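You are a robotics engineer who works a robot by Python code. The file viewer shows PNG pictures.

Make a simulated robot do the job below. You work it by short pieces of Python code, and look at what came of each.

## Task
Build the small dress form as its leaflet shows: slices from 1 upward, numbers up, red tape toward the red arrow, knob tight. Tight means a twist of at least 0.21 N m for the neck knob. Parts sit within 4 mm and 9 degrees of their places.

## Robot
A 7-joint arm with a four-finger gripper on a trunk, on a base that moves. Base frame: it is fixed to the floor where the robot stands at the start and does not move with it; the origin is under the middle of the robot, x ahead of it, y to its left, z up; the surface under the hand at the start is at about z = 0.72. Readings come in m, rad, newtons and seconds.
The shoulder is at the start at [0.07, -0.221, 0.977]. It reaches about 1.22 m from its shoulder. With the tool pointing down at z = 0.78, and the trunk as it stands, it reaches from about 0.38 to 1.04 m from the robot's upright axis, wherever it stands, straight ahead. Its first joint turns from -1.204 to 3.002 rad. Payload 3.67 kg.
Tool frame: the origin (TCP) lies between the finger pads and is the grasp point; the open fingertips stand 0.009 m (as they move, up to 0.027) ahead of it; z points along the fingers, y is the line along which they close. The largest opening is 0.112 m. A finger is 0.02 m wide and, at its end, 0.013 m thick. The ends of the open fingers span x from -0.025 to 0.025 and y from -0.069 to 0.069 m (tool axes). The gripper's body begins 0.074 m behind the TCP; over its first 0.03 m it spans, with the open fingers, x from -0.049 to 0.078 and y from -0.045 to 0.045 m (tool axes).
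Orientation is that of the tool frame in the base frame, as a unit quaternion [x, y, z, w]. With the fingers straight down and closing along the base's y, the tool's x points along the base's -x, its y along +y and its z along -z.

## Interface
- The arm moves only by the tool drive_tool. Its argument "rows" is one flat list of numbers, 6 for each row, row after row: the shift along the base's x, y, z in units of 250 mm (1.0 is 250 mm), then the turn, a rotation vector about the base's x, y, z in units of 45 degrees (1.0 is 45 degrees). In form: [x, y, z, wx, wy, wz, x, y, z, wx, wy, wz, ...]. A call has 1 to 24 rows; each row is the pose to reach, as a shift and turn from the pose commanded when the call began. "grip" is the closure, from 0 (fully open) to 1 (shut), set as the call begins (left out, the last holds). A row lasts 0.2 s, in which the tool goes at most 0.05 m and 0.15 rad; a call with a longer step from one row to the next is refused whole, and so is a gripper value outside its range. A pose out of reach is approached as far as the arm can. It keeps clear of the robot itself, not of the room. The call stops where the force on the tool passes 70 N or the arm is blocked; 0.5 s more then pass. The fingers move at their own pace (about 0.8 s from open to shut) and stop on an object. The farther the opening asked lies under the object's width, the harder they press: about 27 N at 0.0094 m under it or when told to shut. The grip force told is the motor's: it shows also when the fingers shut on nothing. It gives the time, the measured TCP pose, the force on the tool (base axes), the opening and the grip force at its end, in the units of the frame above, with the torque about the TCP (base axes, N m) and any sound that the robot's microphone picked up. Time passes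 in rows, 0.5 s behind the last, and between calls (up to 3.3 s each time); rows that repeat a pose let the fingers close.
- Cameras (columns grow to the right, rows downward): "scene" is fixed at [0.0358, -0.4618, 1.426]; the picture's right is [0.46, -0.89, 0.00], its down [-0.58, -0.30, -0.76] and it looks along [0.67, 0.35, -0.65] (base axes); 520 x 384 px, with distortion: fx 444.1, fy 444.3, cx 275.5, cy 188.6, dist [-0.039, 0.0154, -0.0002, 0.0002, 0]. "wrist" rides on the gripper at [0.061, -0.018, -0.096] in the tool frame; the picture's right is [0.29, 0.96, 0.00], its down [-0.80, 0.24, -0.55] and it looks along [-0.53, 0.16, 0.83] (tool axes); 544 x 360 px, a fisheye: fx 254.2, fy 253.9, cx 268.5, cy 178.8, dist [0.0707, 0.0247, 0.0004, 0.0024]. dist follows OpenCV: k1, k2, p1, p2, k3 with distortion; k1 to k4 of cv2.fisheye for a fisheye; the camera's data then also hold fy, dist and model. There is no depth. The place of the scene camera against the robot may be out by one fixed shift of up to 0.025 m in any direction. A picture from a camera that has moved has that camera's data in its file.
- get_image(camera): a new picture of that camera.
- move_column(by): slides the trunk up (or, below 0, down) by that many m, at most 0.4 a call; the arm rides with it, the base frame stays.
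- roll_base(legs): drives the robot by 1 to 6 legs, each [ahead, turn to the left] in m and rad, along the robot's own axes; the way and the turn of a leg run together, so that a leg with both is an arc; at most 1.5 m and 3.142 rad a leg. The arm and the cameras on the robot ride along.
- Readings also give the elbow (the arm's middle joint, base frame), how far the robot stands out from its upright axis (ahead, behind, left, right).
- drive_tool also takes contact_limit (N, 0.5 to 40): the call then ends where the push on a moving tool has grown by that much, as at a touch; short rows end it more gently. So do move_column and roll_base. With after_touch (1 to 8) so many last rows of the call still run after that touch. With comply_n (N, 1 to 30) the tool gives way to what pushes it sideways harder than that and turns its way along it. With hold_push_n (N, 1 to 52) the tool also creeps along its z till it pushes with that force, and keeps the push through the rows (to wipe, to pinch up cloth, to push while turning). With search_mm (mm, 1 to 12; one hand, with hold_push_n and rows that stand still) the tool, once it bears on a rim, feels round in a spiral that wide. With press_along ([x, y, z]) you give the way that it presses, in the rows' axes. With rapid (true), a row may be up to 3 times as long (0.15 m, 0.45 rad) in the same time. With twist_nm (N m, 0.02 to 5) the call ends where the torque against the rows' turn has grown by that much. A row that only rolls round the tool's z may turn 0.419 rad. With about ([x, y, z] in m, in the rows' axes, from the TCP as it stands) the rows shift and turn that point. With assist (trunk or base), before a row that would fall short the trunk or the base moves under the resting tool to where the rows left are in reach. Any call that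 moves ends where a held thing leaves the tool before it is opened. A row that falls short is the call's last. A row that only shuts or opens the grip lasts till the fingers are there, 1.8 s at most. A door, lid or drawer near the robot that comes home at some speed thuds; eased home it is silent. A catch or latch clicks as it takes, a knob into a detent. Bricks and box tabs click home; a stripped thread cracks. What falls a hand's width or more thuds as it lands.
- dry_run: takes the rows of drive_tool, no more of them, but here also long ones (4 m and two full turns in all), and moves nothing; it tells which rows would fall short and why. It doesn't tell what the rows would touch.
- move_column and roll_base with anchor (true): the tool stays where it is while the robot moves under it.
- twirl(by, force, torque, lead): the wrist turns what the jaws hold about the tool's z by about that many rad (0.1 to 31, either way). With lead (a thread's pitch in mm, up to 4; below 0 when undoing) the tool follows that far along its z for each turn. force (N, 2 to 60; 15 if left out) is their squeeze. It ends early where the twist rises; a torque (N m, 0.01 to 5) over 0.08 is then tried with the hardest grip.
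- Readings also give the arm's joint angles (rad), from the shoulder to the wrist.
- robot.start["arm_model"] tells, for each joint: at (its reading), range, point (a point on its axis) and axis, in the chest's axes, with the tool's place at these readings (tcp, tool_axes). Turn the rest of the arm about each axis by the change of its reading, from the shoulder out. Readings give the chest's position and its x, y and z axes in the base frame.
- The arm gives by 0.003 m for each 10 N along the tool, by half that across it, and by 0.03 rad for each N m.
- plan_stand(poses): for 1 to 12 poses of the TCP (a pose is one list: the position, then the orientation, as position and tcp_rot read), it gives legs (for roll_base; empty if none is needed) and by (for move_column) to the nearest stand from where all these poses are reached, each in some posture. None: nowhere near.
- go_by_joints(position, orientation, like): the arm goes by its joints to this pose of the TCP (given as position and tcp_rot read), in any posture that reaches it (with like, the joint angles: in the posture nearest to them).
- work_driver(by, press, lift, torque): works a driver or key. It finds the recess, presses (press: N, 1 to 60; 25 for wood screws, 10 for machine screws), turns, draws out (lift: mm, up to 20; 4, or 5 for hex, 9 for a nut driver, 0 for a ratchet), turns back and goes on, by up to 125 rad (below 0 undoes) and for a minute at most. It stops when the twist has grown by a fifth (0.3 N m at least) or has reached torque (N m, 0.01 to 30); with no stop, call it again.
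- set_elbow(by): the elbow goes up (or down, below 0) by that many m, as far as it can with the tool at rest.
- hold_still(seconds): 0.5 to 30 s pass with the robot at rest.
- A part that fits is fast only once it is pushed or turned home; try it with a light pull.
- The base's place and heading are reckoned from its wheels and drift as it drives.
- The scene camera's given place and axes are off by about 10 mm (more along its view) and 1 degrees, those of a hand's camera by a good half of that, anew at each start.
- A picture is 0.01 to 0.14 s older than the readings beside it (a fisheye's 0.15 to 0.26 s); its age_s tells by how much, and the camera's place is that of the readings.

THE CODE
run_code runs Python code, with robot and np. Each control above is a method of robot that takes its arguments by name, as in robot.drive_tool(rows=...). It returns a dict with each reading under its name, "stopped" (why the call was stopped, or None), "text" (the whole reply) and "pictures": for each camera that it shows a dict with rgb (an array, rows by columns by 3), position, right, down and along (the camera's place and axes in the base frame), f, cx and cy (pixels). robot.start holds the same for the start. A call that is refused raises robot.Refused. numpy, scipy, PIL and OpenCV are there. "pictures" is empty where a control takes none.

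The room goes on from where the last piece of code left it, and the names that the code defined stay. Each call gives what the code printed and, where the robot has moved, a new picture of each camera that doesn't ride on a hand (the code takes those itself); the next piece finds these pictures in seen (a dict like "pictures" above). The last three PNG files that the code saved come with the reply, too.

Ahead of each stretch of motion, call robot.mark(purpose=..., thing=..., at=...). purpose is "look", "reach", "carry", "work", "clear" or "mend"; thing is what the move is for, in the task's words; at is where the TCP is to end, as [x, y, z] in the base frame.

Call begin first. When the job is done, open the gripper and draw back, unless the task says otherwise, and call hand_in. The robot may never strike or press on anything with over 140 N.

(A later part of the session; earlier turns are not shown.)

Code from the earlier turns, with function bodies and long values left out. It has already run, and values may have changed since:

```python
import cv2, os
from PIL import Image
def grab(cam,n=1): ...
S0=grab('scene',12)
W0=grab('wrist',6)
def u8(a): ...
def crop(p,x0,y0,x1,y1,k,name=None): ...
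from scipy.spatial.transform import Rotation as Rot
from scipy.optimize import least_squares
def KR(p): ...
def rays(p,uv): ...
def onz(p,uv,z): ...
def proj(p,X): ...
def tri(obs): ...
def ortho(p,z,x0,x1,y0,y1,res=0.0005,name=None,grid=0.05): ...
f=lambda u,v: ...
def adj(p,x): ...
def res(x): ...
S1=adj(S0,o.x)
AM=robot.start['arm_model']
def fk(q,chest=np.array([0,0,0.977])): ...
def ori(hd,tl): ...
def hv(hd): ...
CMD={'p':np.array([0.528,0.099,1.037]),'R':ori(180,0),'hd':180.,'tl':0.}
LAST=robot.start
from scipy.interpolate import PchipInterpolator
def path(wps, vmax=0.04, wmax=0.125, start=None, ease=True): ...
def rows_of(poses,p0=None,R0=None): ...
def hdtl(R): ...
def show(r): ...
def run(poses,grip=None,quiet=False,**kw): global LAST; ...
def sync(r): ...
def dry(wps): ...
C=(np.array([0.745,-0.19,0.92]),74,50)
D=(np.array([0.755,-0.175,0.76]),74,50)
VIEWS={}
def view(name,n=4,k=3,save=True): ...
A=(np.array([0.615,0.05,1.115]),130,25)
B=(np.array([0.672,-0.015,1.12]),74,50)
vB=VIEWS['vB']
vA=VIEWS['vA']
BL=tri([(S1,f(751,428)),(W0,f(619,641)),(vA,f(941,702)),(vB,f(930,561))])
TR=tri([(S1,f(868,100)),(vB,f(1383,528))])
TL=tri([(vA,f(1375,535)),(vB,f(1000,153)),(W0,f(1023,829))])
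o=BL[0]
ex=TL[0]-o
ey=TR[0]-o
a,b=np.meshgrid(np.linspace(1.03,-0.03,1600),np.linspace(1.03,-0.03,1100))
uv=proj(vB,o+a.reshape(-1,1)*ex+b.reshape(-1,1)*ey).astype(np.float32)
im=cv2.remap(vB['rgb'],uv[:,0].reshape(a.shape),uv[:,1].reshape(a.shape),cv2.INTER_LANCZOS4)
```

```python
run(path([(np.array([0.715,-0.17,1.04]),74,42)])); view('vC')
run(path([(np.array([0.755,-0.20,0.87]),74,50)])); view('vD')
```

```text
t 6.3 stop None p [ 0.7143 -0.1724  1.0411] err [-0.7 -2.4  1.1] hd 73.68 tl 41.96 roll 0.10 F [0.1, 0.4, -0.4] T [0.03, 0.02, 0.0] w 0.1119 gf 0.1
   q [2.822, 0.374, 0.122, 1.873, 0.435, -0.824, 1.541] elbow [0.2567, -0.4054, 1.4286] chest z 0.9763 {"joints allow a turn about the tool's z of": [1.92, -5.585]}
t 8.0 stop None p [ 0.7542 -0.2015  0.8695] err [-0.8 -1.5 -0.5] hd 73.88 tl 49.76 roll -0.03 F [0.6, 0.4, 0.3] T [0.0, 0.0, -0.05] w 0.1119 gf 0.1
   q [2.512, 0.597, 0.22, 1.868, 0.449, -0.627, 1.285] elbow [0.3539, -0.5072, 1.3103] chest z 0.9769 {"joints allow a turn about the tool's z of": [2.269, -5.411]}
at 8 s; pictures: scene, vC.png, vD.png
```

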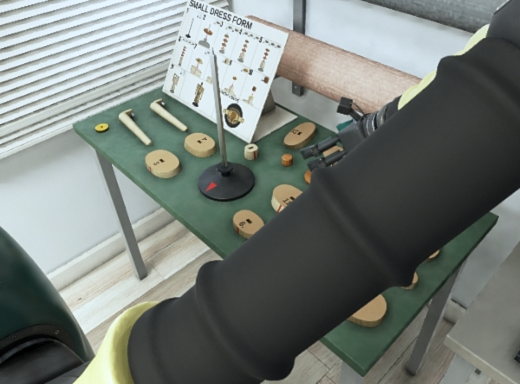

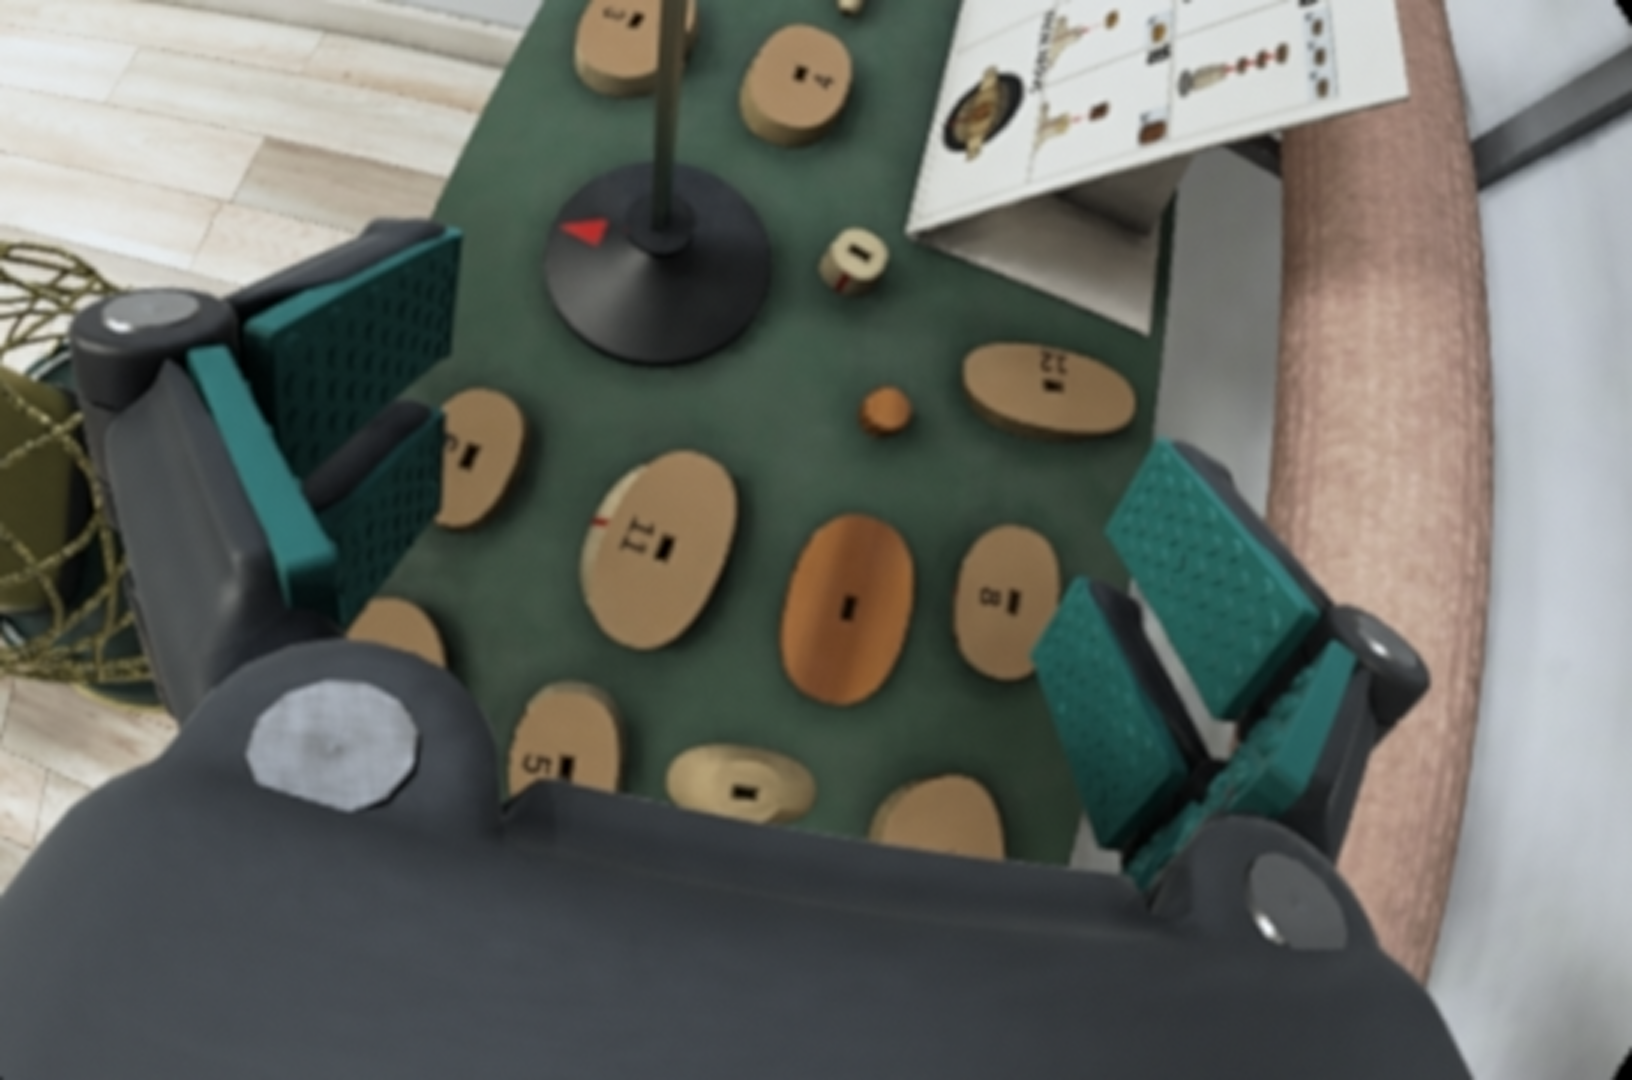

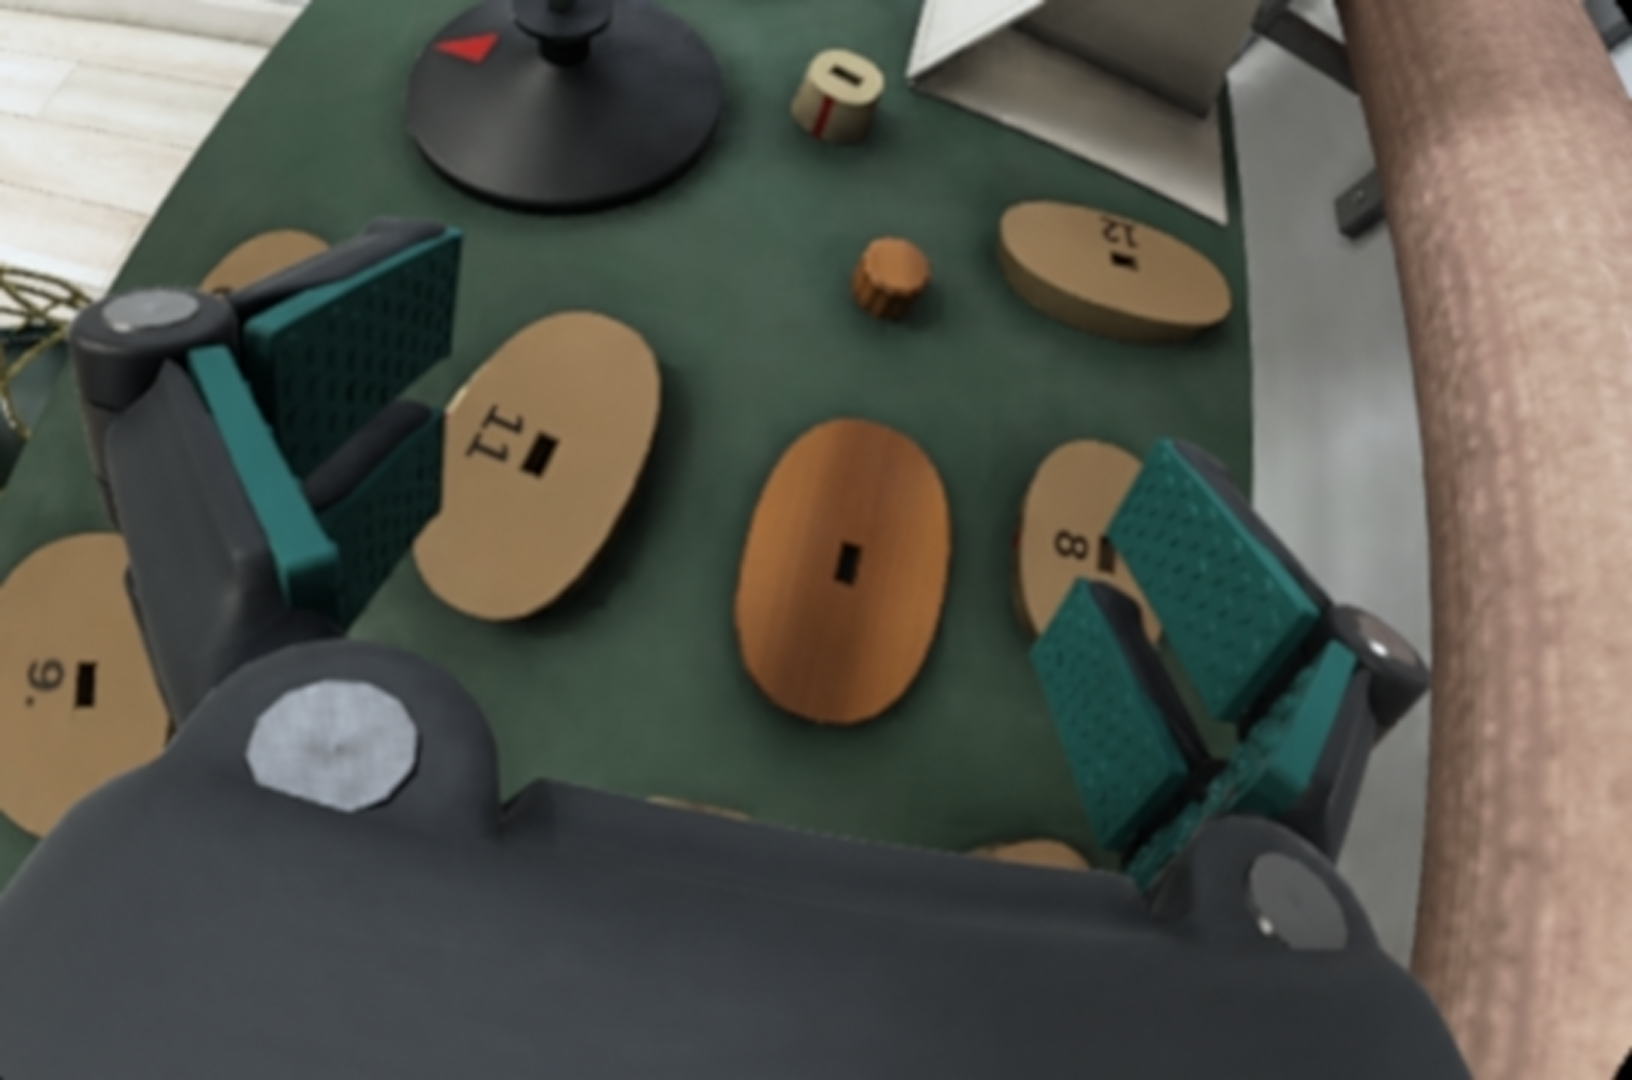

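```python
def blob(p,uv,r=6,thr=0.5):
    g=p['rgb'][...,0]; k=6; u,v=uv; x0=int(round(u))-r; y0=int(round(v))-r
    x0=max(x0,0); y0=max(y0,0)
    w=cv2.resize(g[y0:y0+2*r+1,x0:x0+2*r+1].astype(np.float32),None,fx=k,fy=k,interpolation=cv2.INTER_CUBIC)
    cy,cx=int((v-y0+.5)*k),int((u-x0+.5)*k)
    sub=w[max(cy-k,0):cy+k+1,max(cx-k,0):cx+k+1]; lo=sub.min(); hi=np.percentile(w,70)
    iy,ix=np.unravel_index(sub.argmin(),sub.shape); iy+=max(cy-k,0); ix+=max(cx-k,0)
    m=(w<lo+thr*(hi-lo)).astype(np.uint8); n,l=cv2.connectedComponents(m); m=l==l[iy,ix]
    ys,xs=np.nonzero(m); return np.array([(xs.mean()+.5)/k-.5+x0,(ys.mean()+.5)/k-.5+y0])
VIEWS['S']=S0
OBS=[]
def add(v,d,auto=True,sig=0.25,r=6):
    for n,uv in d.items():
        uv=np.array(f(*uv))
        if auto:
            b=blob(VIEWS[v],uv,r)
            if np.linalg.norm(b-uv)>1.0: print('far',v,n,b-uv); OBS.append((v,n,uv,0.6)); continue
            uv=b
        OBS.append((v,n,uv,sig))
add('S',{'3':(486,483),'4':(598,425),'9':(877,768),'5':(992,697),'neck':(753,443),'2':(1068,898),'13L':(1107,745),'13R':(1234,834),'13':(1170,789),'1':(1236,720),'6':(746,664),'11':(878,597),'plate':(975,542),'8':(1023,466),'12':(899,400),'10':(1179,550),'7':(1355,613),'sh':(1065,625),'wash':(306,381)},r=4)
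add('w0',{'3':(910,501),'4':(794,623),'9':(235,109),'5':(178,259),'neck':(580,609),'2':(36,10),'13L':(70,227)},r=5)
add('vA',{'3':(993,374),'4':(1029,541),'6':(538,528),'11':(573,700),'wash':(1284,264)},r=5)
add('vB',{'3':(675,350),'neck':(889,595),'wash':(742,99)},r=4)
add('vC',{'3':(635,20),'4':(800,74),'neck':(860,253),'12':(1053,385),'6':(469,457),'11':(664,547),'plate':(849,608),'8':(1013,602),'sh':(744,792)},r=6)
add('vD',{'neck':(846,76),'12':(1123,261),'11':(540,456),'plate':(848,564),'9':(85,685)},r=9)
add('S',{'lBR':(751,428),'lTR':(868,100),'arrow':(616,574),'lfoot':(893,350)},False,0.6)
add('w0',{'lBR':(619,641),'lBL':(1023,829),'arrow':(668,366)},False,0.6)
add('vA',{'lBR':(941,702),'lBL':(1375,535),'arrow':(762,458),'stud':(914,793),'tabL':(1340,193)},False,0.6)
add('vB',{'lBR':(930,561),'lBL':(1000,153),'lTR':(1383,528),'arrow':(617,574),'stud':(847,372)},False,0.6)
add('vC',{'lBR':(907,232),'lTR':(1408,95),'arrow':(558,229),'lfoot':(1148,334)},False,0.6)
add('vD',{'lBR':(908,77),'arrow':(432,47),'lfoot':(1226,223)},False,0.6)
add('S',{'stud':(637,146)},False,0.8)
PADS=[((0.025,-1),(459,233)),((0.005,-1),(452,352)),((-0.005,-1),(443,412)),((-0.025,-1),(440,512)),((0.025,1),(1163,440)),((0.005,1),(1107,530)),((-0.005,1),(1080,578)),((-0.025,1),(1032,655))]
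wv=[k for k in VIEWS if k!='S']
c_nom=np.mean([VIEWS[k]['Rt'].T@(VIEWS[k]['position']-VIEWS[k]['tcp']) for k in wv],0)
R_nom=Rot.from_matrix([VIEWS[k]['Rt'].T@KR(VIEWS[k])[1] for k in wv]).mean().as_matrix()
print(c_nom,R_nom)
for k in wv:
    p=VIEWS[k]; R2=KR(p)[1]@R_nom.T; t2=p['position']-R2@c_nom; t3,R3,_,_=fk(p['q'])
    print(k,'tcp-cmd',np.round((p['tcp']-p['cp'])*1e3,1),'cam-cmd',np.round((t2-p['cp'])*1e3,1),'fk-cmd',np.round((t3-p['cp'])*1e3,1),[np.round(np.degrees(Rot.from_matrix(R@p['cR'].T).as_rotvec()),2) for R in (p['Rt'],R2,R3)])
```

```text
far w0 3 [-0.6237  0.8256]
[ 0.0602 -0.0189 -0.0973] [[ 0.2883 -0.7974 -0.5301]
 [ 0.9576  0.2407  0.1586]
 [ 0.0011 -0.5533  0.833 ]]
w0 tcp-cmd [-0.3 -0.1 -0.2] cam-cmd [-0.3 -1.2 -0.6] fk-cmd [ 1.  -0.6 -0.1] [array([0., 0., 0.]), array([ 0.12, -0.01, -0.01]), array([ 0.01, -0.06,  0.03])]
vA tcp-cmd [ 1.1 -1.   0.3] cam-cmd [ 0.4 -1.3 -0.5] fk-cmd [-0.2 -0.3 -0.1] [array([-0.02, -0.11, -0.21]), array([ 0.1 , -0.  , -0.19]), array([ 0.03, -0.03, -0.15])]
vB tcp-cmd [ 0.4 -1.4 -0.3] cam-cmd [ 0.5 -2.2 -0.5] fk-cmd [-0.1 -0.6  0.3] [array([ 0.16, -0.05,  0.29]), array([0.02, 0.02, 0.09]), array([ 0.04, -0.08,  0.21])]
vC tcp-cmd [-0.7 -2.4  1.1] cam-cmd [ 0.1 -3.1  1.5] fk-cmd [ 0.  -2.2  0.3] [array([-0.07, -0.08, -0.32]), array([-0.06, -0.01, -0.07]), array([-0.01,  0.07, -0.16])]
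vD tcp-cmd [-0.8 -1.5 -0.5] cam-cmd [-0.2 -1.3  0.2] fk-cmd [-1.1 -0.1  0.5] [array([-0.22,  0.1 , -0.12]), array([-0.22,  0.11, -0.09]), array([-0.15,  0.2 , -0.02])]
at 8 s; pictures: none, as the robot has not moved
```

```python
FKB=np.array([0,-0.0008,0])
def fuse(p):
    R2=KR(p)[1]@R_nom.T; t2=p['position']-R2@c_nom; t3,R3,_,_=fk(p['q'])
    dz=p.get('chz',0.977)-0.977
    if abs(dz)>0.002: t3=t3+[0,0,dz]
    return (p['tcp']+t2+t3+FKB)/3, Rot.from_matrix([p['Rt'],R2,R3]).mean().as_matrix()
CAL={'c':c_nom.copy(),'R':R_nom.copy(),'k':np.zeros(3)}
def mkcam(t,R,cal=None,rgb=None):
    cal=cal or CAL; Rc=R@cal['R']; k=cal['k']
    return dict(position=t+R@cal['c'],right=Rc[:,0],down=Rc[:,1],along=Rc[:,2],f=254.2*(1+k[0]),fy=253.9*(1+k[0]),cx=268.5+k[1],cy=178.8+k[2],dist=W0['dist'],model='fisheye',rgb=rgb,t=t,Rtool=R)
CAM={}
def BA(verbose=True,sp=0.0004,sr=0.0013,extra=None):
    from scipy.sparse import lil_matrix
    vs=sorted({o[0] for o in OBS if o[0]!='S'}); cnt={}
    for o in OBS: cnt[o[1]]=cnt.get(o[1],0)+1
    L=[n for n in cnt if cnt[n]>1]; pr={v:fuse(VIEWS[v]) for v in vs}
    cams0={v:mkcam(*pr[v]) for v in vs}; cams0['S']=CAM.get('S',S1)
    X0=[tri([(cams0[o[0]],o[2]) for o in OBS if o[1]==n])[0] for n in L]
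    by={v:[o for o in OBS if o[0]==v and o[1] in L] for v in vs+['S']}
    idx={v:np.array([L.index(o[1]) for o in by[v]],int) for v in by}; uv={v:np.array([o[2] for o in by[v]]) for v in by}; sg={v:np.array([o[3] for o in by[v]])[:,None] for v in by}
    nv=len(vs)
    def unpack(x):
        cal=dict(c=c_nom+x[:3],R=Rot.from_rotvec(x[3:6]).as_matrix()@R_nom,k=x[6:9]*np.array([1,100,100]))
        cams={'S':adj(S0,x[9:15])}
        for i,v in enumerate(vs):
            d=x[19+6*i:25+6*i]; cams[v]=mkcam(pr[v][0]+d[:3],Rot.from_rotvec(d[3:]).as_matrix()@pr[v][1],cal,VIEWS[v]['rgb'])
        return cal,cams,x[19+6*nv:].reshape(-1,3)
    def padres(x,cal):
        c=mkcam(np.zeros(3),np.eye(3),cal)
        P=[[np.sign(a)*(abs(a)+(x[15] if abs(a)>0.01 else x[16])),s*(0.056+x[17]),0.009+x[18]] for (a,s),_ in PADS]
        return proj(c,P)-np.array([f(*b) for _,b in PADS])
    def res(x):
        cal,cams,X=unpack(x); r=[]
        for v in by:
            if len(by[v]): r.append(((proj(cams[v],X[idx[v]])-uv[v])/sg[v]).ravel())
        r=np.concatenate(r); r=np.sign(r)*np.sqrt(2*4*(np.sqrt(1+r*r/4)-1))
        return np.r_[r,padres(x,cal).ravel()/1.0,x[:3]/0.004,x[3:6]/0.01,x[6]/0.003,x[7:9]*100/0.7,x[9:12]/0.02,x[12:15]/0.02,x[15:19]/np.array([0.0007,0.0007,0.0005,0.0008]),(x[19:19+6*nv].reshape(-1,6)/np.array([sp]*3+[sr]*3)).ravel(),(extra(dict(zip(L,X))) if extra else [])]
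    x0=np.r_[np.zeros(19+6*nv),np.ravel(X0)]; x0[9:15]=[0.0036,0.0077,-0.0145,0.0187,0.0234,-0.0097]
    o=least_squares(res,x0,x_scale=0.001); cal,cams,X=unpack(o.x); sd=np.sqrt(np.diag(np.linalg.inv(o.jac.T@o.jac)))
    CAL.update(cal); CAM.update(cams)
    print('cost',o.cost*2,len(o.fun)-len(o.x)); print('cam',o.x[:9],'sd',sd[:9]); print('scene',o.x[9:15],'pad',o.x[15:19])
    if verbose:
        print(np.round(padres(o.x,cal),1).tolist())
        for i,v in enumerate(vs): print(v,np.round(o.x[19+6*i:25+6*i]*1e3,2),'rms',np.round(np.sqrt(np.mean((proj(cams[v],X[idx[v]])-uv[v])**2)),2))
        for i,n in enumerate(L): print(n,X[i],np.round(sd[19+6*nv+3*i:22+6*nv+3*i]*1e3,1),cnt[n])
    return dict(zip(L,X))
LM=BA()
```

```text
cost 79.83260881145786 90
cam [-0.0033  0.0048 -0.0014  0.002  -0.003  -0.0034 -0.0016 -0.0039 -0.0004] sd [0.0006 0.0003 0.0011 0.0026 0.0025 0.0021 0.0023 0.0062 0.006 ]
scene [-0.0138  0.0063  0.0001  0.005   0.0132 -0.0115] pad [-0.0003  0.0003  0.0004 -0.0009]
[[0.7, -0.3], [-0.9, 0.3], [0.7, 0.3], [0.2, -0.7], [-0.4, -0.8], [0.2, 0.5], [-0.1, 0.1], [0.1, -0.1]]
vA [-0.03 -0.21 -0.   -1.49  0.65  1.52] rms 0.3
vB [-0.14 -0.37 -0.34 -2.05  0.5  -0.02] rms 0.24
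vC [ 0.51  1.01  0.58  4.57 -1.99 -0.87] rms 0.26
vD [-0.37 -0.55 -0.47 -1.28  0.53 -0.33] rms 0.16
w0 [ 0.03  0.12  0.23  0.53 -0.72 -0.24] rms 0.31
3 [0.6841 0.2144 0.7378] [0.9 1.  1.6] 5
4 [0.7952 0.1737 0.7383] [1.1 0.9 1.5] 4
9 [ 0.5485 -0.2179  0.7387] [0.8 0.7 1.3] 3
5 [ 0.6428 -0.2621  0.7385] [1.  0.8 1.6] 2
neck [0.822  0.0302 0.7467] [0.8 0.7 1.3] 5
2 [ 0.5081 -0.366   0.7381] [1.1 1.  1.7] 2
13L [ 0.636  -0.3491  0.7385] [1.1 0.9 1.7] 2
6 [ 0.5946 -0.0912  0.7384] [0.6 0.6 1.4] 3
11 [ 0.7016 -0.1455  0.7386] [0.6 0.6 1.3] 4
plate [ 0.8048 -0.1829  0.7289] [0.8 0.6 1.7] 3
8 [ 0.9042 -0.1858  0.7389] [1.4 0.8 2. ] 2
12 [ 0.9464 -0.0503  0.7396] [1.5 1.1 1.8] 3
sh [ 0.7382 -0.2821  0.7346] [0.8 0.8 1.6] 2
wash [0.7454 0.4809 0.7278] [1.7 2.6 2.5] 3
lBR [0.8627 0.0586 0.7262] [1.2 1.  1.7] 6
lTR [1.0024 0.0093 0.9863] [2.7 1.6 2. ] 3
arrow [0.6412 0.0531 0.7308] [0.8 0.8 1.6] 6
lfoot [ 1.0399 -0.0031  0.7267] [3.9 2.6 3.6] 3
lBL [1.0012 0.4636 0.7187] [5.2 5.2 5.5] 3
stud [0.7023 0.033  1.0632] [0.7 0.6 1.4] 3
at 8 s; pictures: none, as the robot has not moved
```

```python
def patch(cam,c,hd,half=0.075,res=0.00025,interp=cv2.INTER_CUBIC):
    # plan view at height c[2]; picture up = heading hd, picture right = heading-90
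    n=int(round(half/res)); s=np.arange(-n,n+1)*res; a,b=np.meshgrid(s,-s)
    P=np.array(c)+a.reshape(-1,1)*hv(hd-90)+b.reshape(-1,1)*hv(hd)
    uv=proj(cam,P).astype(np.float32)
    return cv2.remap(cam['rgb'].astype(np.float32),uv[:,0].reshape(a.shape),uv[:,1].reshape(a.shape),interp),a,b
def gridded(im,a,step=0.01):
    im=u8(im).copy(); n=im.shape[0]//2; res=a[0,1]-a[0,0]; ov=im.copy()
    for k in range(-int(n*res/step),int(n*res/step)+1):
        c=int(round(n+k*step/res)); col=(255,0,255) if k==0 else (0,255,255)
        cv2.line(ov,(c,0),(c,2*n),col,1); cv2.line(ov,(0,c),(2*n,c),col,1)
    return cv2.addWeighted(im,0.65,ov,0.35,0)
from scipy.special import erf
def holefit(cam,c,hd,L=0.014,Wd=0.007,verbose=True):
    im,a,b=patch(cam,c,hd,0.012,0.0002); g=im[...,0]
    bl=np.linalg.norm(np.array(c)-cam['position'])/254*0.7
    def mod(x):
        ca,sa=np.cos(x[2]),np.sin(x[2]); u=(a-x[0])*ca+(b-x[1])*sa; v=-(a-x[0])*sa+(b-x[1])*ca
        s=x[7]*1.414
        m=0.25*(erf((x[4]/2-u)/s)+erf((x[4]/2+u)/s))*(erf((x[3]/2-v)/s)+erf((x[3]/2+v)/s))
        return (x[5]+x[8]*a*100+x[9]*b*100)*(1-m)+x[6]*m,u,v
    hi=np.percentile(g,70); dk=cv2.blur(g,(int(Wd/0.0002*0.8),int(L/0.0002*0.8)))+1e5*(a*a+b*b); iy,ix=np.unravel_index(dk.argmin(),g.shape)
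    x=np.array([a[iy,ix],b[iy,ix],0,L,Wd,hi,20,bl,0,0.])
    for it in range(2):
        _,u,v=mod(x); m=(abs(u)<x[4]/2+0.0018)&(abs(v)<x[3]/2+0.0018)
        o=least_squares(lambda x:(mod(x)[0]-g)[m],x,x_scale=[1e-3,1e-3,.1,1e-3,1e-3,10,10,1e-3,10,10],loss='soft_l1',f_scale=8); x=o.x
    C=np.array(c)+x[0]*hv(hd-90)+x[1]*hv(hd)
    if verbose: print('hole',C,'hd %.2f L %.2f W %.2f blur %.2f rms %.1f'%(hd+np.degrees(x[2]),x[3]*1e3,x[4]*1e3,x[7]*1e3,np.sqrt(np.mean(o.fun**2))))
    return C,hd+np.degrees(x[2])
def outline(cam,c,hd,half=0.075,verbose=True):
    im,a,b=patch(cam,c,hd,half); m=((im[...,0]-im[...,1])>4)|((a*a+b*b)<0.018**2)
    m=cv2.morphologyEx(m.astype(np.uint8),cv2.MORPH_OPEN,np.ones((9,9))); n,l=cv2.connectedComponents(m); m=(l==l[l.shape[0]//2,l.shape[0]//2]).astype(np.uint8)
    cn=max(cv2.findContours(m,cv2.RETR_EXTERNAL,cv2.CHAIN_APPROX_NONE)[0],key=len); m=cv2.drawContours(np.zeros_like(m),[cn],-1,1,-1)>0
    P=np.c_[a[m],b[m]]; mu=P.mean(0); w,V=np.linalg.eigh(np.cov(P.T)); v=V[:,1]*np.sign(V[1,1]); ang=np.degrees(np.arctan2(-v[0],v[1]))
    u=np.array([v[1],-v[0]]); pu=P@u; pv=P@v
    C=np.array(c)+(pu.max()+pu.min())/2*hv(hd+ang-90)+(pv.max()+pv.min())/2*hv(hd+ang)
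    if verbose: print('outline',C,'hd %.2f long %.1f short %.1f'%(hd+ang,np.ptp(pv)*1e3,np.ptp(pu)*1e3))
    return C,hd+ang,np.ptp(pv),np.ptp(pu)
ims=[]
for v in ['vC','vD']:
    c=np.r_[LM['plate'][:2],0.7285]; holefit(CAM[v],c,80); outline(CAM[v],c,80)
    holefit(CAM[v],LM['11'],70); outline(CAM[v],LM['11'],70)
    im,a,b=patch(CAM[v],c,80,0.09); ims.append(gridded(im,a))
Image.fromarray(np.hstack(ims)).save('a.png')
ims=[]
for v in ['vA','vB']:
  ims.append(np.hstack([gridded(*patch(CAM[v],[0.7023,0.033,z],74,0.015,0.00006)[:2],0.005) for z in (1.043,1.048,1.063)]))
Image.fromarray(np.vstack(ims)).save('b.png')
ims=[gridded(*patch(CAM[v],[0.7023,0.033,z],74,0.08,0.0003)[:2],0.01) for v,z in (('vA',0.731),('vB',0.731),('vC',0.731),('vA',0.725),('vC',0.765),('vD',0.765))]
Image.fromarray(np.vstack([np.hstack(ims[:3]),np.hstack(ims[3:])])).save('c.png')
```

```text
hole [ 0.8046 -0.183   0.7285] hd 71.36 L 13.70 W 6.42 blur 1.66 rms 1.6
outline [ 0.8049 -0.1834  0.7285] hd 71.69 long 112.4 short 77.0
hole [ 0.7017 -0.1457  0.7386] hd 65.46 L 13.26 W 6.25 blur 1.60 rms 3.8
outline [ 0.6977 -0.1438  0.7386] hd 63.79 long 113.7 short 78.1
hole [ 0.8051 -0.1826  0.7285] hd 71.27 L 14.30 W 6.85 blur 1.13 rms 2.3
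outline [ 0.8054 -0.183   0.7285] hd 71.62 long 111.9 short 75.2
hole [ 0.7019 -0.1453  0.7386] hd 65.38 L 14.17 W 7.24 blur 0.94 rms 3.6
outline [ 0.701  -0.1451  0.7386] hd 67.58 long 112.8 short 70.4
at 8 s; pictures: a.png, b.png, c.png
```

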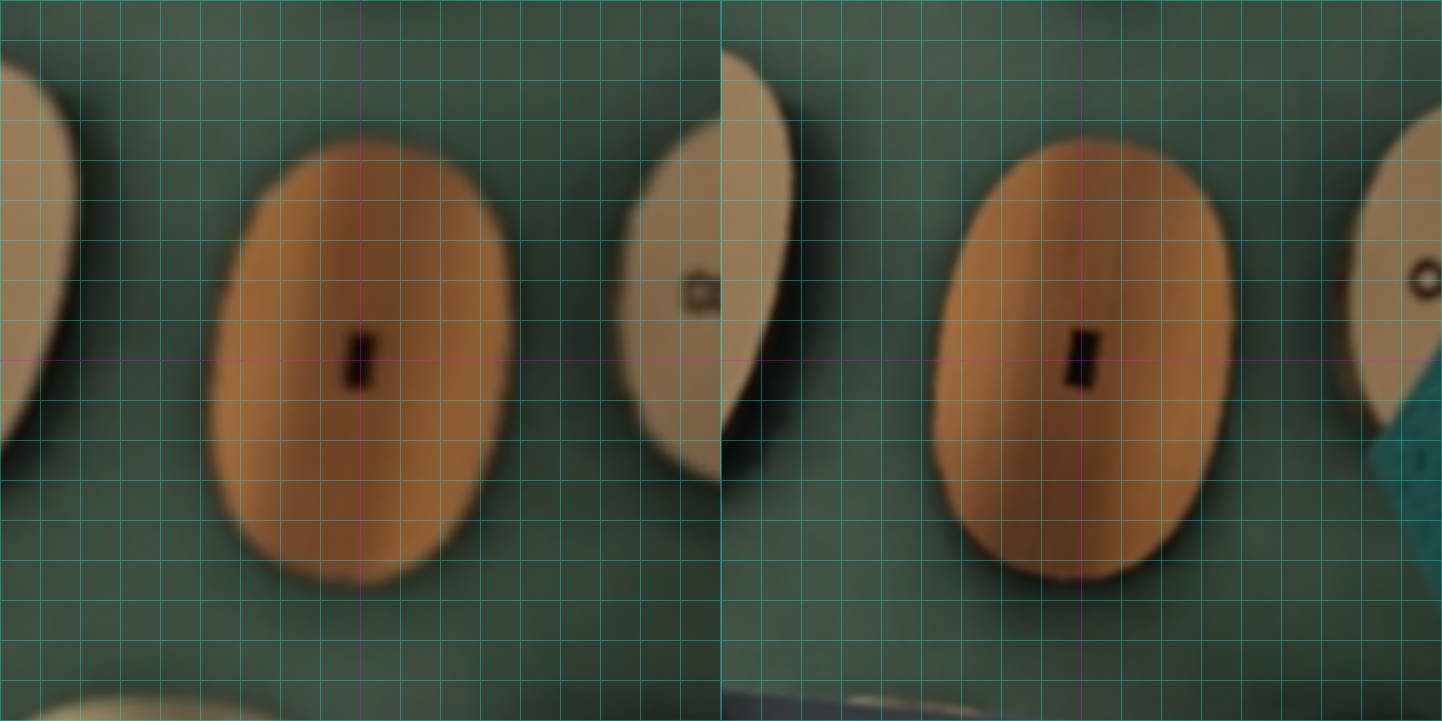

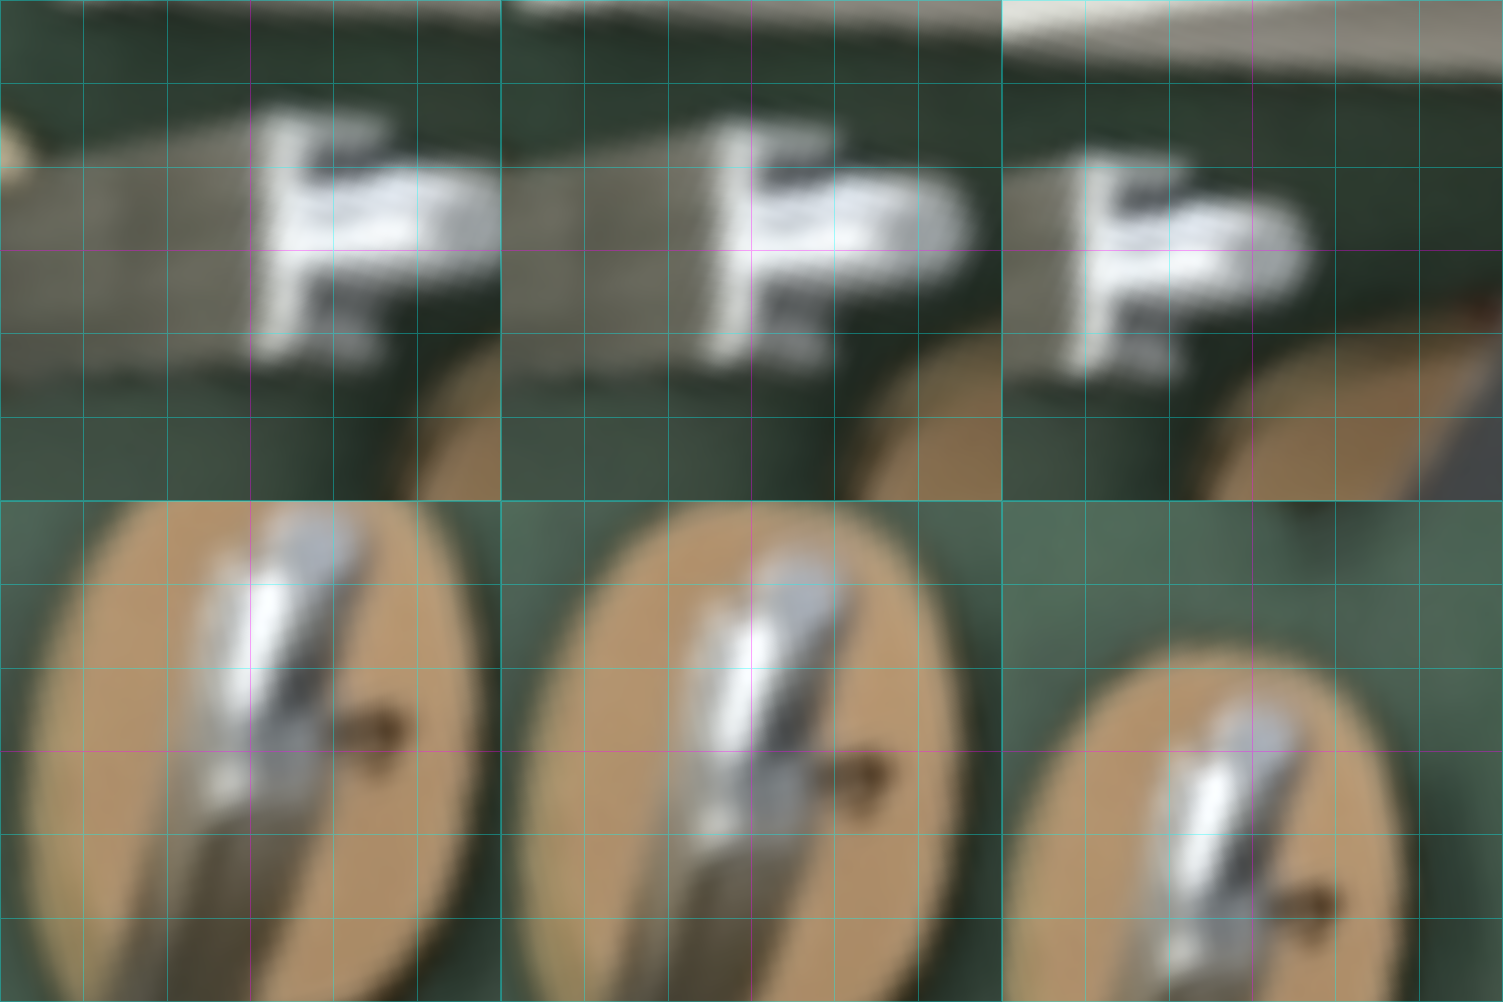

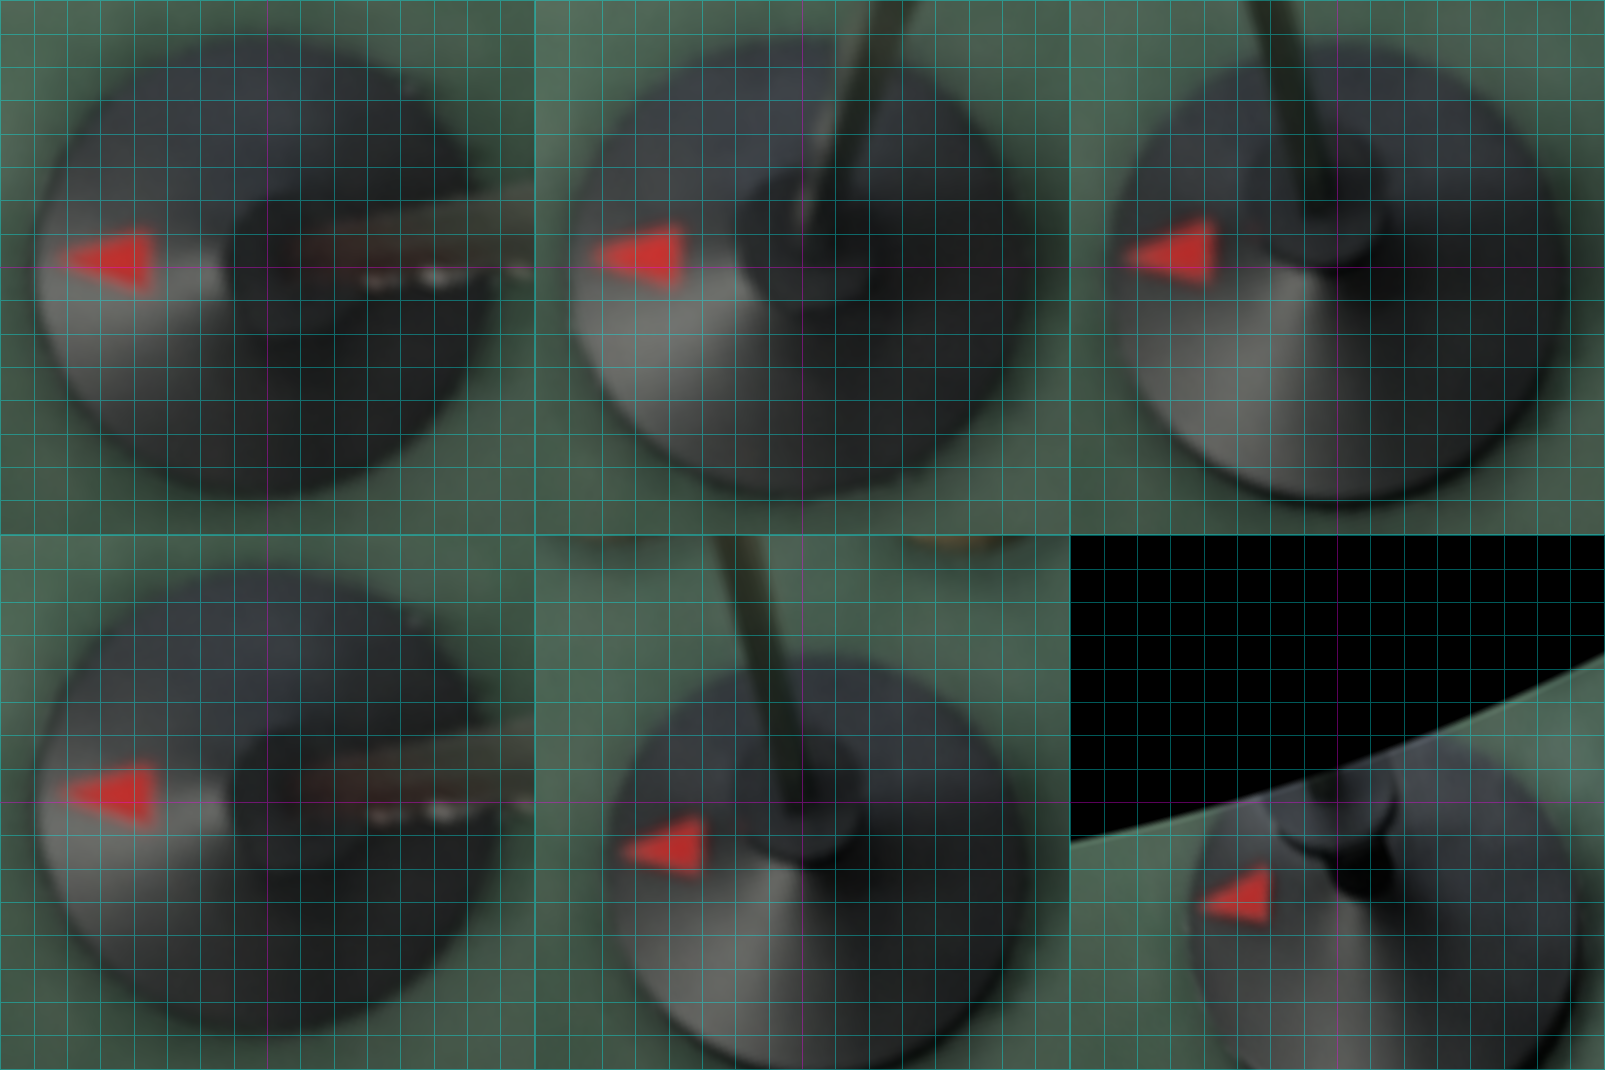

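```python
def gr(w): return float(np.clip(1-w/0.112,0,1))
def look(name,n=4,save=True):
    p=view(name,n,save=save); p['chz']=LAST['chest position'][2]; t,R=fuse(p); CAM[name]=mkcam(t,R,rgb=p['rgb'])
    print(name,'fused-cmd mm',np.round((t-CMD['p'])*1e3,1),'deg',np.round(np.degrees(Rot.from_matrix(R@CMD['R'].T).as_rotvec()),2))
    return CAM[name]
pl=np.array([0.8051,-0.1828,0.7285]); hd=71.5
run(path([(pl+[0,0,0.055]-0.001*hv(hd),hd,50)]),grip=gr(0.088)); c=look('vE')
holefit(c,pl,hd); outline(c,pl,hd);
```

```text
t 9.4 stop None p [ 0.8041 -0.1848  0.7826] err [-0.7 -1.1 -0.9] hd 71.64 tl 49.99 roll -0.12 F [1.0, 0.1, 1.0] T [0.02, 0.04, -0.02] w 0.0879 gf 0.1
   q [2.295, 0.586, 0.318, 1.759, 0.496, -0.543, 1.213] elbow [0.4231, -0.5026, 1.2427] chest z 0.977 {"joints allow a turn about the tool's z of": [2.269, -5.411]}
vE fused-cmd mm [ 0.1 -1.   0. ] deg [0.05 0.08 0.08]
hole [ 0.8063 -0.1818  0.7285] hd 72.27 L 14.39 W 7.53 blur 0.77 rms 1.9
outline [ 0.8068 -0.1819  0.7285] hd 72.31 long 110.3 short 73.3
at 9 s; pictures: scene, vE.png
```

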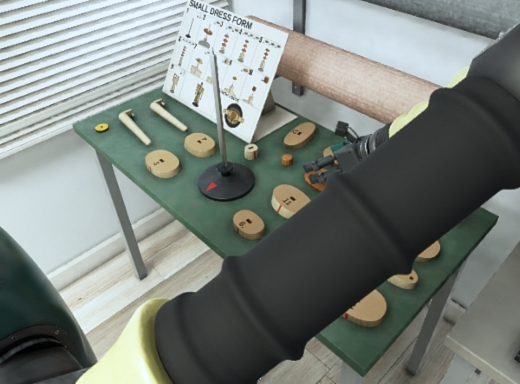

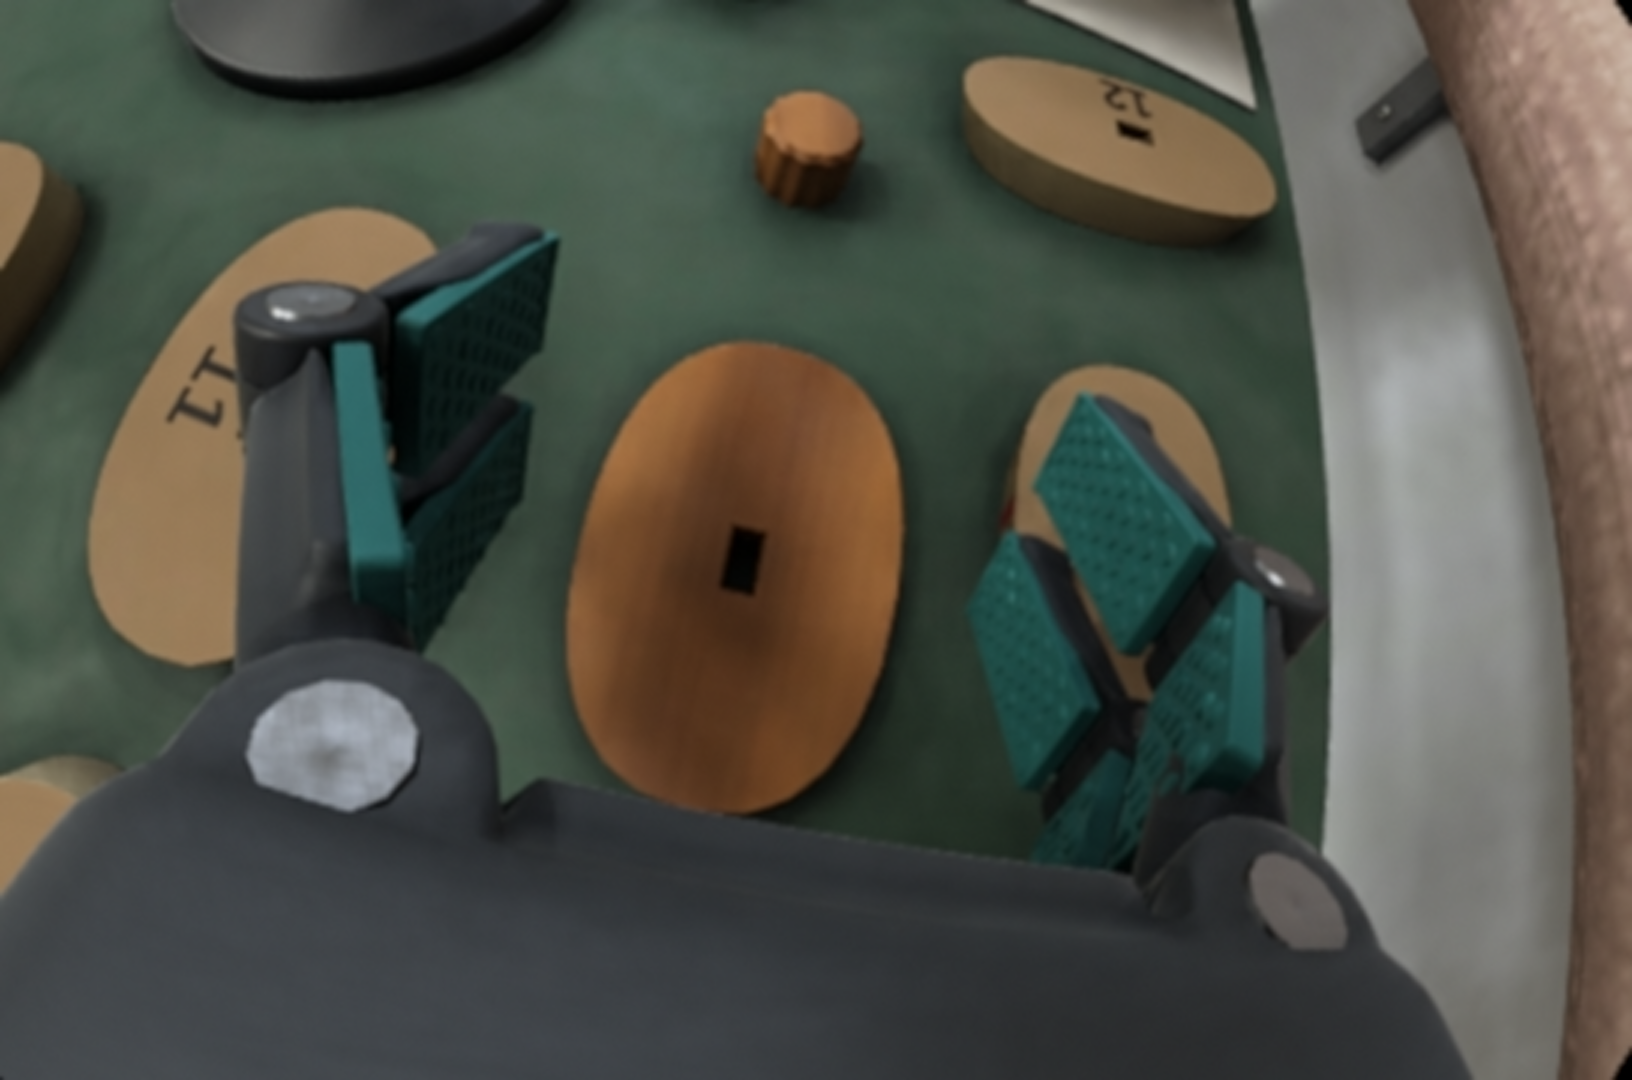

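```python
add('vE',{'plate':(743,561),'12':(1134,132)},r=16); add('vE',{'lfoot':(1255,107)},False,0.6)
LM=BA()
def padpts(w,pts):
    c=mkcam(np.zeros(3),np.eye(3))
    for s,uv in pts:
        d=rays(c,f(*uv))[0]; t=(s*w/2-c['position'][1])/d[1]; print(s,c['position']+t*d)
padpts(0.0887,[(-1,(558,235)),(-1,(543,348)),(-1,(532,407)),(-1,(522,497)),(1,(1082,396)),(1,(1034,484)),(1,(1006,535)),(1,(968,607)),(1,(1124,653)),(1,(1025,790))])
for v in ['vC','vD','vE']: holefit(CAM[v],LM['plate'],72); outline(CAM[v],LM['plate'],72)
```

```text
cost 85.36328693771301 96
cam [-0.0034  0.0047 -0.0017  0.0019 -0.0027 -0.0043 -0.0009 -0.0047  0.0004] sd [0.0006 0.0003 0.001  0.0026 0.0025 0.002  0.0022 0.0062 0.006 ]
scene [-0.0137  0.0053 -0.      0.0054  0.0131 -0.0105] pad [-0.0004  0.0003  0.0004 -0.001 ]
[[0.8, -0.5], [-0.9, 0.2], [0.7, 0.2], [0.2, -0.8], [-0.4, -0.7], [0.2, 0.6], [-0.1, 0.2], [0.1, -0.1]]
vA [-0.03 -0.24  0.01 -1.54  0.51  1.44] rms 0.3
vB [-0.18 -0.3  -0.32 -1.78  0.76  0.21] rms 0.25
vC [ 0.57  1.12  0.57  4.78 -2.21 -0.6 ] rms 0.26
vD [-0.05 -0.37 -0.53 -1.41  0.38 -0.14] rms 0.17
vE [-0.37 -0.35 -0.01  0.03 -0.04 -0.26] rms 0.09
w0 [ 0.06  0.14  0.28  0.64 -1.01 -0.32] rms 0.32
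3 [0.6843 0.2149 0.7375] [0.9 1.  1.6] 5
4 [0.7954 0.1743 0.738 ] [1.  0.8 1.4] 4
9 [ 0.5489 -0.2179  0.7383] [0.8 0.7 1.2] 3
5 [ 0.6434 -0.262   0.738 ] [0.9 0.8 1.5] 2
neck [0.8224 0.0306 0.7464] [0.7 0.7 1.2] 5
2 [ 0.5086 -0.3662  0.7376] [1.1 1.  1.6] 2
13L [ 0.6366 -0.3491  0.738 ] [1.1 0.9 1.6] 2
6 [ 0.5949 -0.091   0.7379] [0.6 0.6 1.4] 3
11 [ 0.702  -0.1453  0.7381] [0.5 0.6 1.2] 4
plate [ 0.8058 -0.1824  0.7279] [0.5 0.6 1.4] 4
8 [ 0.905  -0.1854  0.7384] [1.3 0.8 1.9] 2
12 [ 0.9472 -0.0495  0.7391] [1.1 1.  1.3] 4
sh [ 0.7388 -0.282   0.7341] [0.8 0.7 1.5] 2
wash [0.7455 0.4819 0.7274] [1.6 2.5 2.5] 3
lBR [0.8632 0.0592 0.7259] [1.1 1.  1.7] 6
lTR [1.0024 0.0096 0.9866] [2.7 1.6 2. ] 3
arrow [0.6415 0.0534 0.7304] [0.7 0.8 1.5] 6
lfoot [ 1.0417 -0.0018  0.7254] [2.7 2.1 2.3] 4
lBL [1.0021 0.4652 0.7178] [5.1 5.1 5.4] 3
stud [0.7023 0.033  1.0634] [0.7 0.6 1.4] 3
-1 [ 0.025  -0.0444  0.0169]
-1 [ 0.005  -0.0444  0.0189]
-1 [-0.0053 -0.0444  0.017 ]
-1 [-0.0243 -0.0444  0.0175]
1 [0.0241 0.0444 0.017 ]
1 [0.0054 0.0443 0.0182]
1 [-0.0066  0.0444  0.0187]
1 [-0.0245  0.0444  0.0185]
1 [ 0.0069  0.0444 -0.0287]
1 [-0.0218  0.0444 -0.0291]
hole [ 0.8053 -0.1828  0.7279] hd 71.39 L 13.71 W 6.43 blur 1.66 rms 1.6
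outline [ 0.8055 -0.183   0.7279] hd 71.71 long 112.3 short 76.8
hole [ 0.8057 -0.1823  0.7279] hd 71.30 L 14.33 W 6.87 blur 1.13 rms 2.3
outline [ 0.8061 -0.1828  0.7279] hd 71.60 long 112.0 short 75.3
hole [ 0.806  -0.1822  0.7279] hd 72.28 L 14.45 W 7.55 blur 0.77 rms 1.9
outline [ 0.8064 -0.1823  0.7279] hd 72.32 long 110.8 short 73.5
at 9 s; pictures: none, as the robot has not moved
```

```python
def dtip(w): return 0.027-(0.0658-np.sqrt(0.0658**2-(w/2-0.0108)**2))
def corner(w,hd,tl): return ori(hd,tl)@np.array([-0.025,0,dtip(w)])
def hold(n=1): return [(CMD['p'].copy(),CMD['hd'],CMD['tl'])]*n
hd=72.2; T=np.array([0.8064,-0.1823,0.7218])-corner(0.073,hd,50)+[0,0.001,0]; print(T)
run(path([(T,hd,50)],vmax=0.012))
run(hold(1),grip=gr(0.060))
c=look('vF'); holefit(c,LM['plate'],72); outline(c,LM['plate'],72);
```

```text
[ 0.8062 -0.1819  0.7549]
t 10.7 stop None p [ 0.8078 -0.182   0.7542] err [ 1.6 -0.1 -0.7] hd 72.01 tl 49.93 roll -0.30 F [0.3, -0.1, -0.8] T [0.0, 0.03, 0.04] w 0.0879 gf 0.0
   q [2.239, 0.593, 0.34, 1.745, 0.499, -0.529, 1.18] elbow [0.4343, -0.5045, 1.2198] chest z 0.977 {"joints allow a turn about the tool's z of": [2.269, -5.411]}
t 11.2 stop None p [ 0.8081 -0.1823  0.754 ] err [ 1.9 -0.4 -0.9] hd 71.98 tl 50.01 roll -0.24 F [0.0, 0.0, -0.4] T [0.02, 0.0, -0.01] w 0.0719 gf 26.7
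   q [2.239, 0.593, 0.34, 1.744, 0.499, -0.529, 1.18] elbow [0.4343, -0.5045, 1.2198] chest z 0.977 {'mean force': [-0.03, -0.01, 0.49], "joints allow a turn about the tool's z of": [2.269, -5.411]}
vF fused-cmd mm [ 1.  -0.6  0.2] deg [ 0.12  0.21 -0.21]
hole [ 0.8064 -0.1822  0.7279] hd 71.26 L 14.61 W 7.45 blur 0.65 rms 3.6
outline [ 0.8078 -0.18    0.7279] hd 72.30 long 105.1 short 71.8
at 11 s; pictures: scene, vF.png
```

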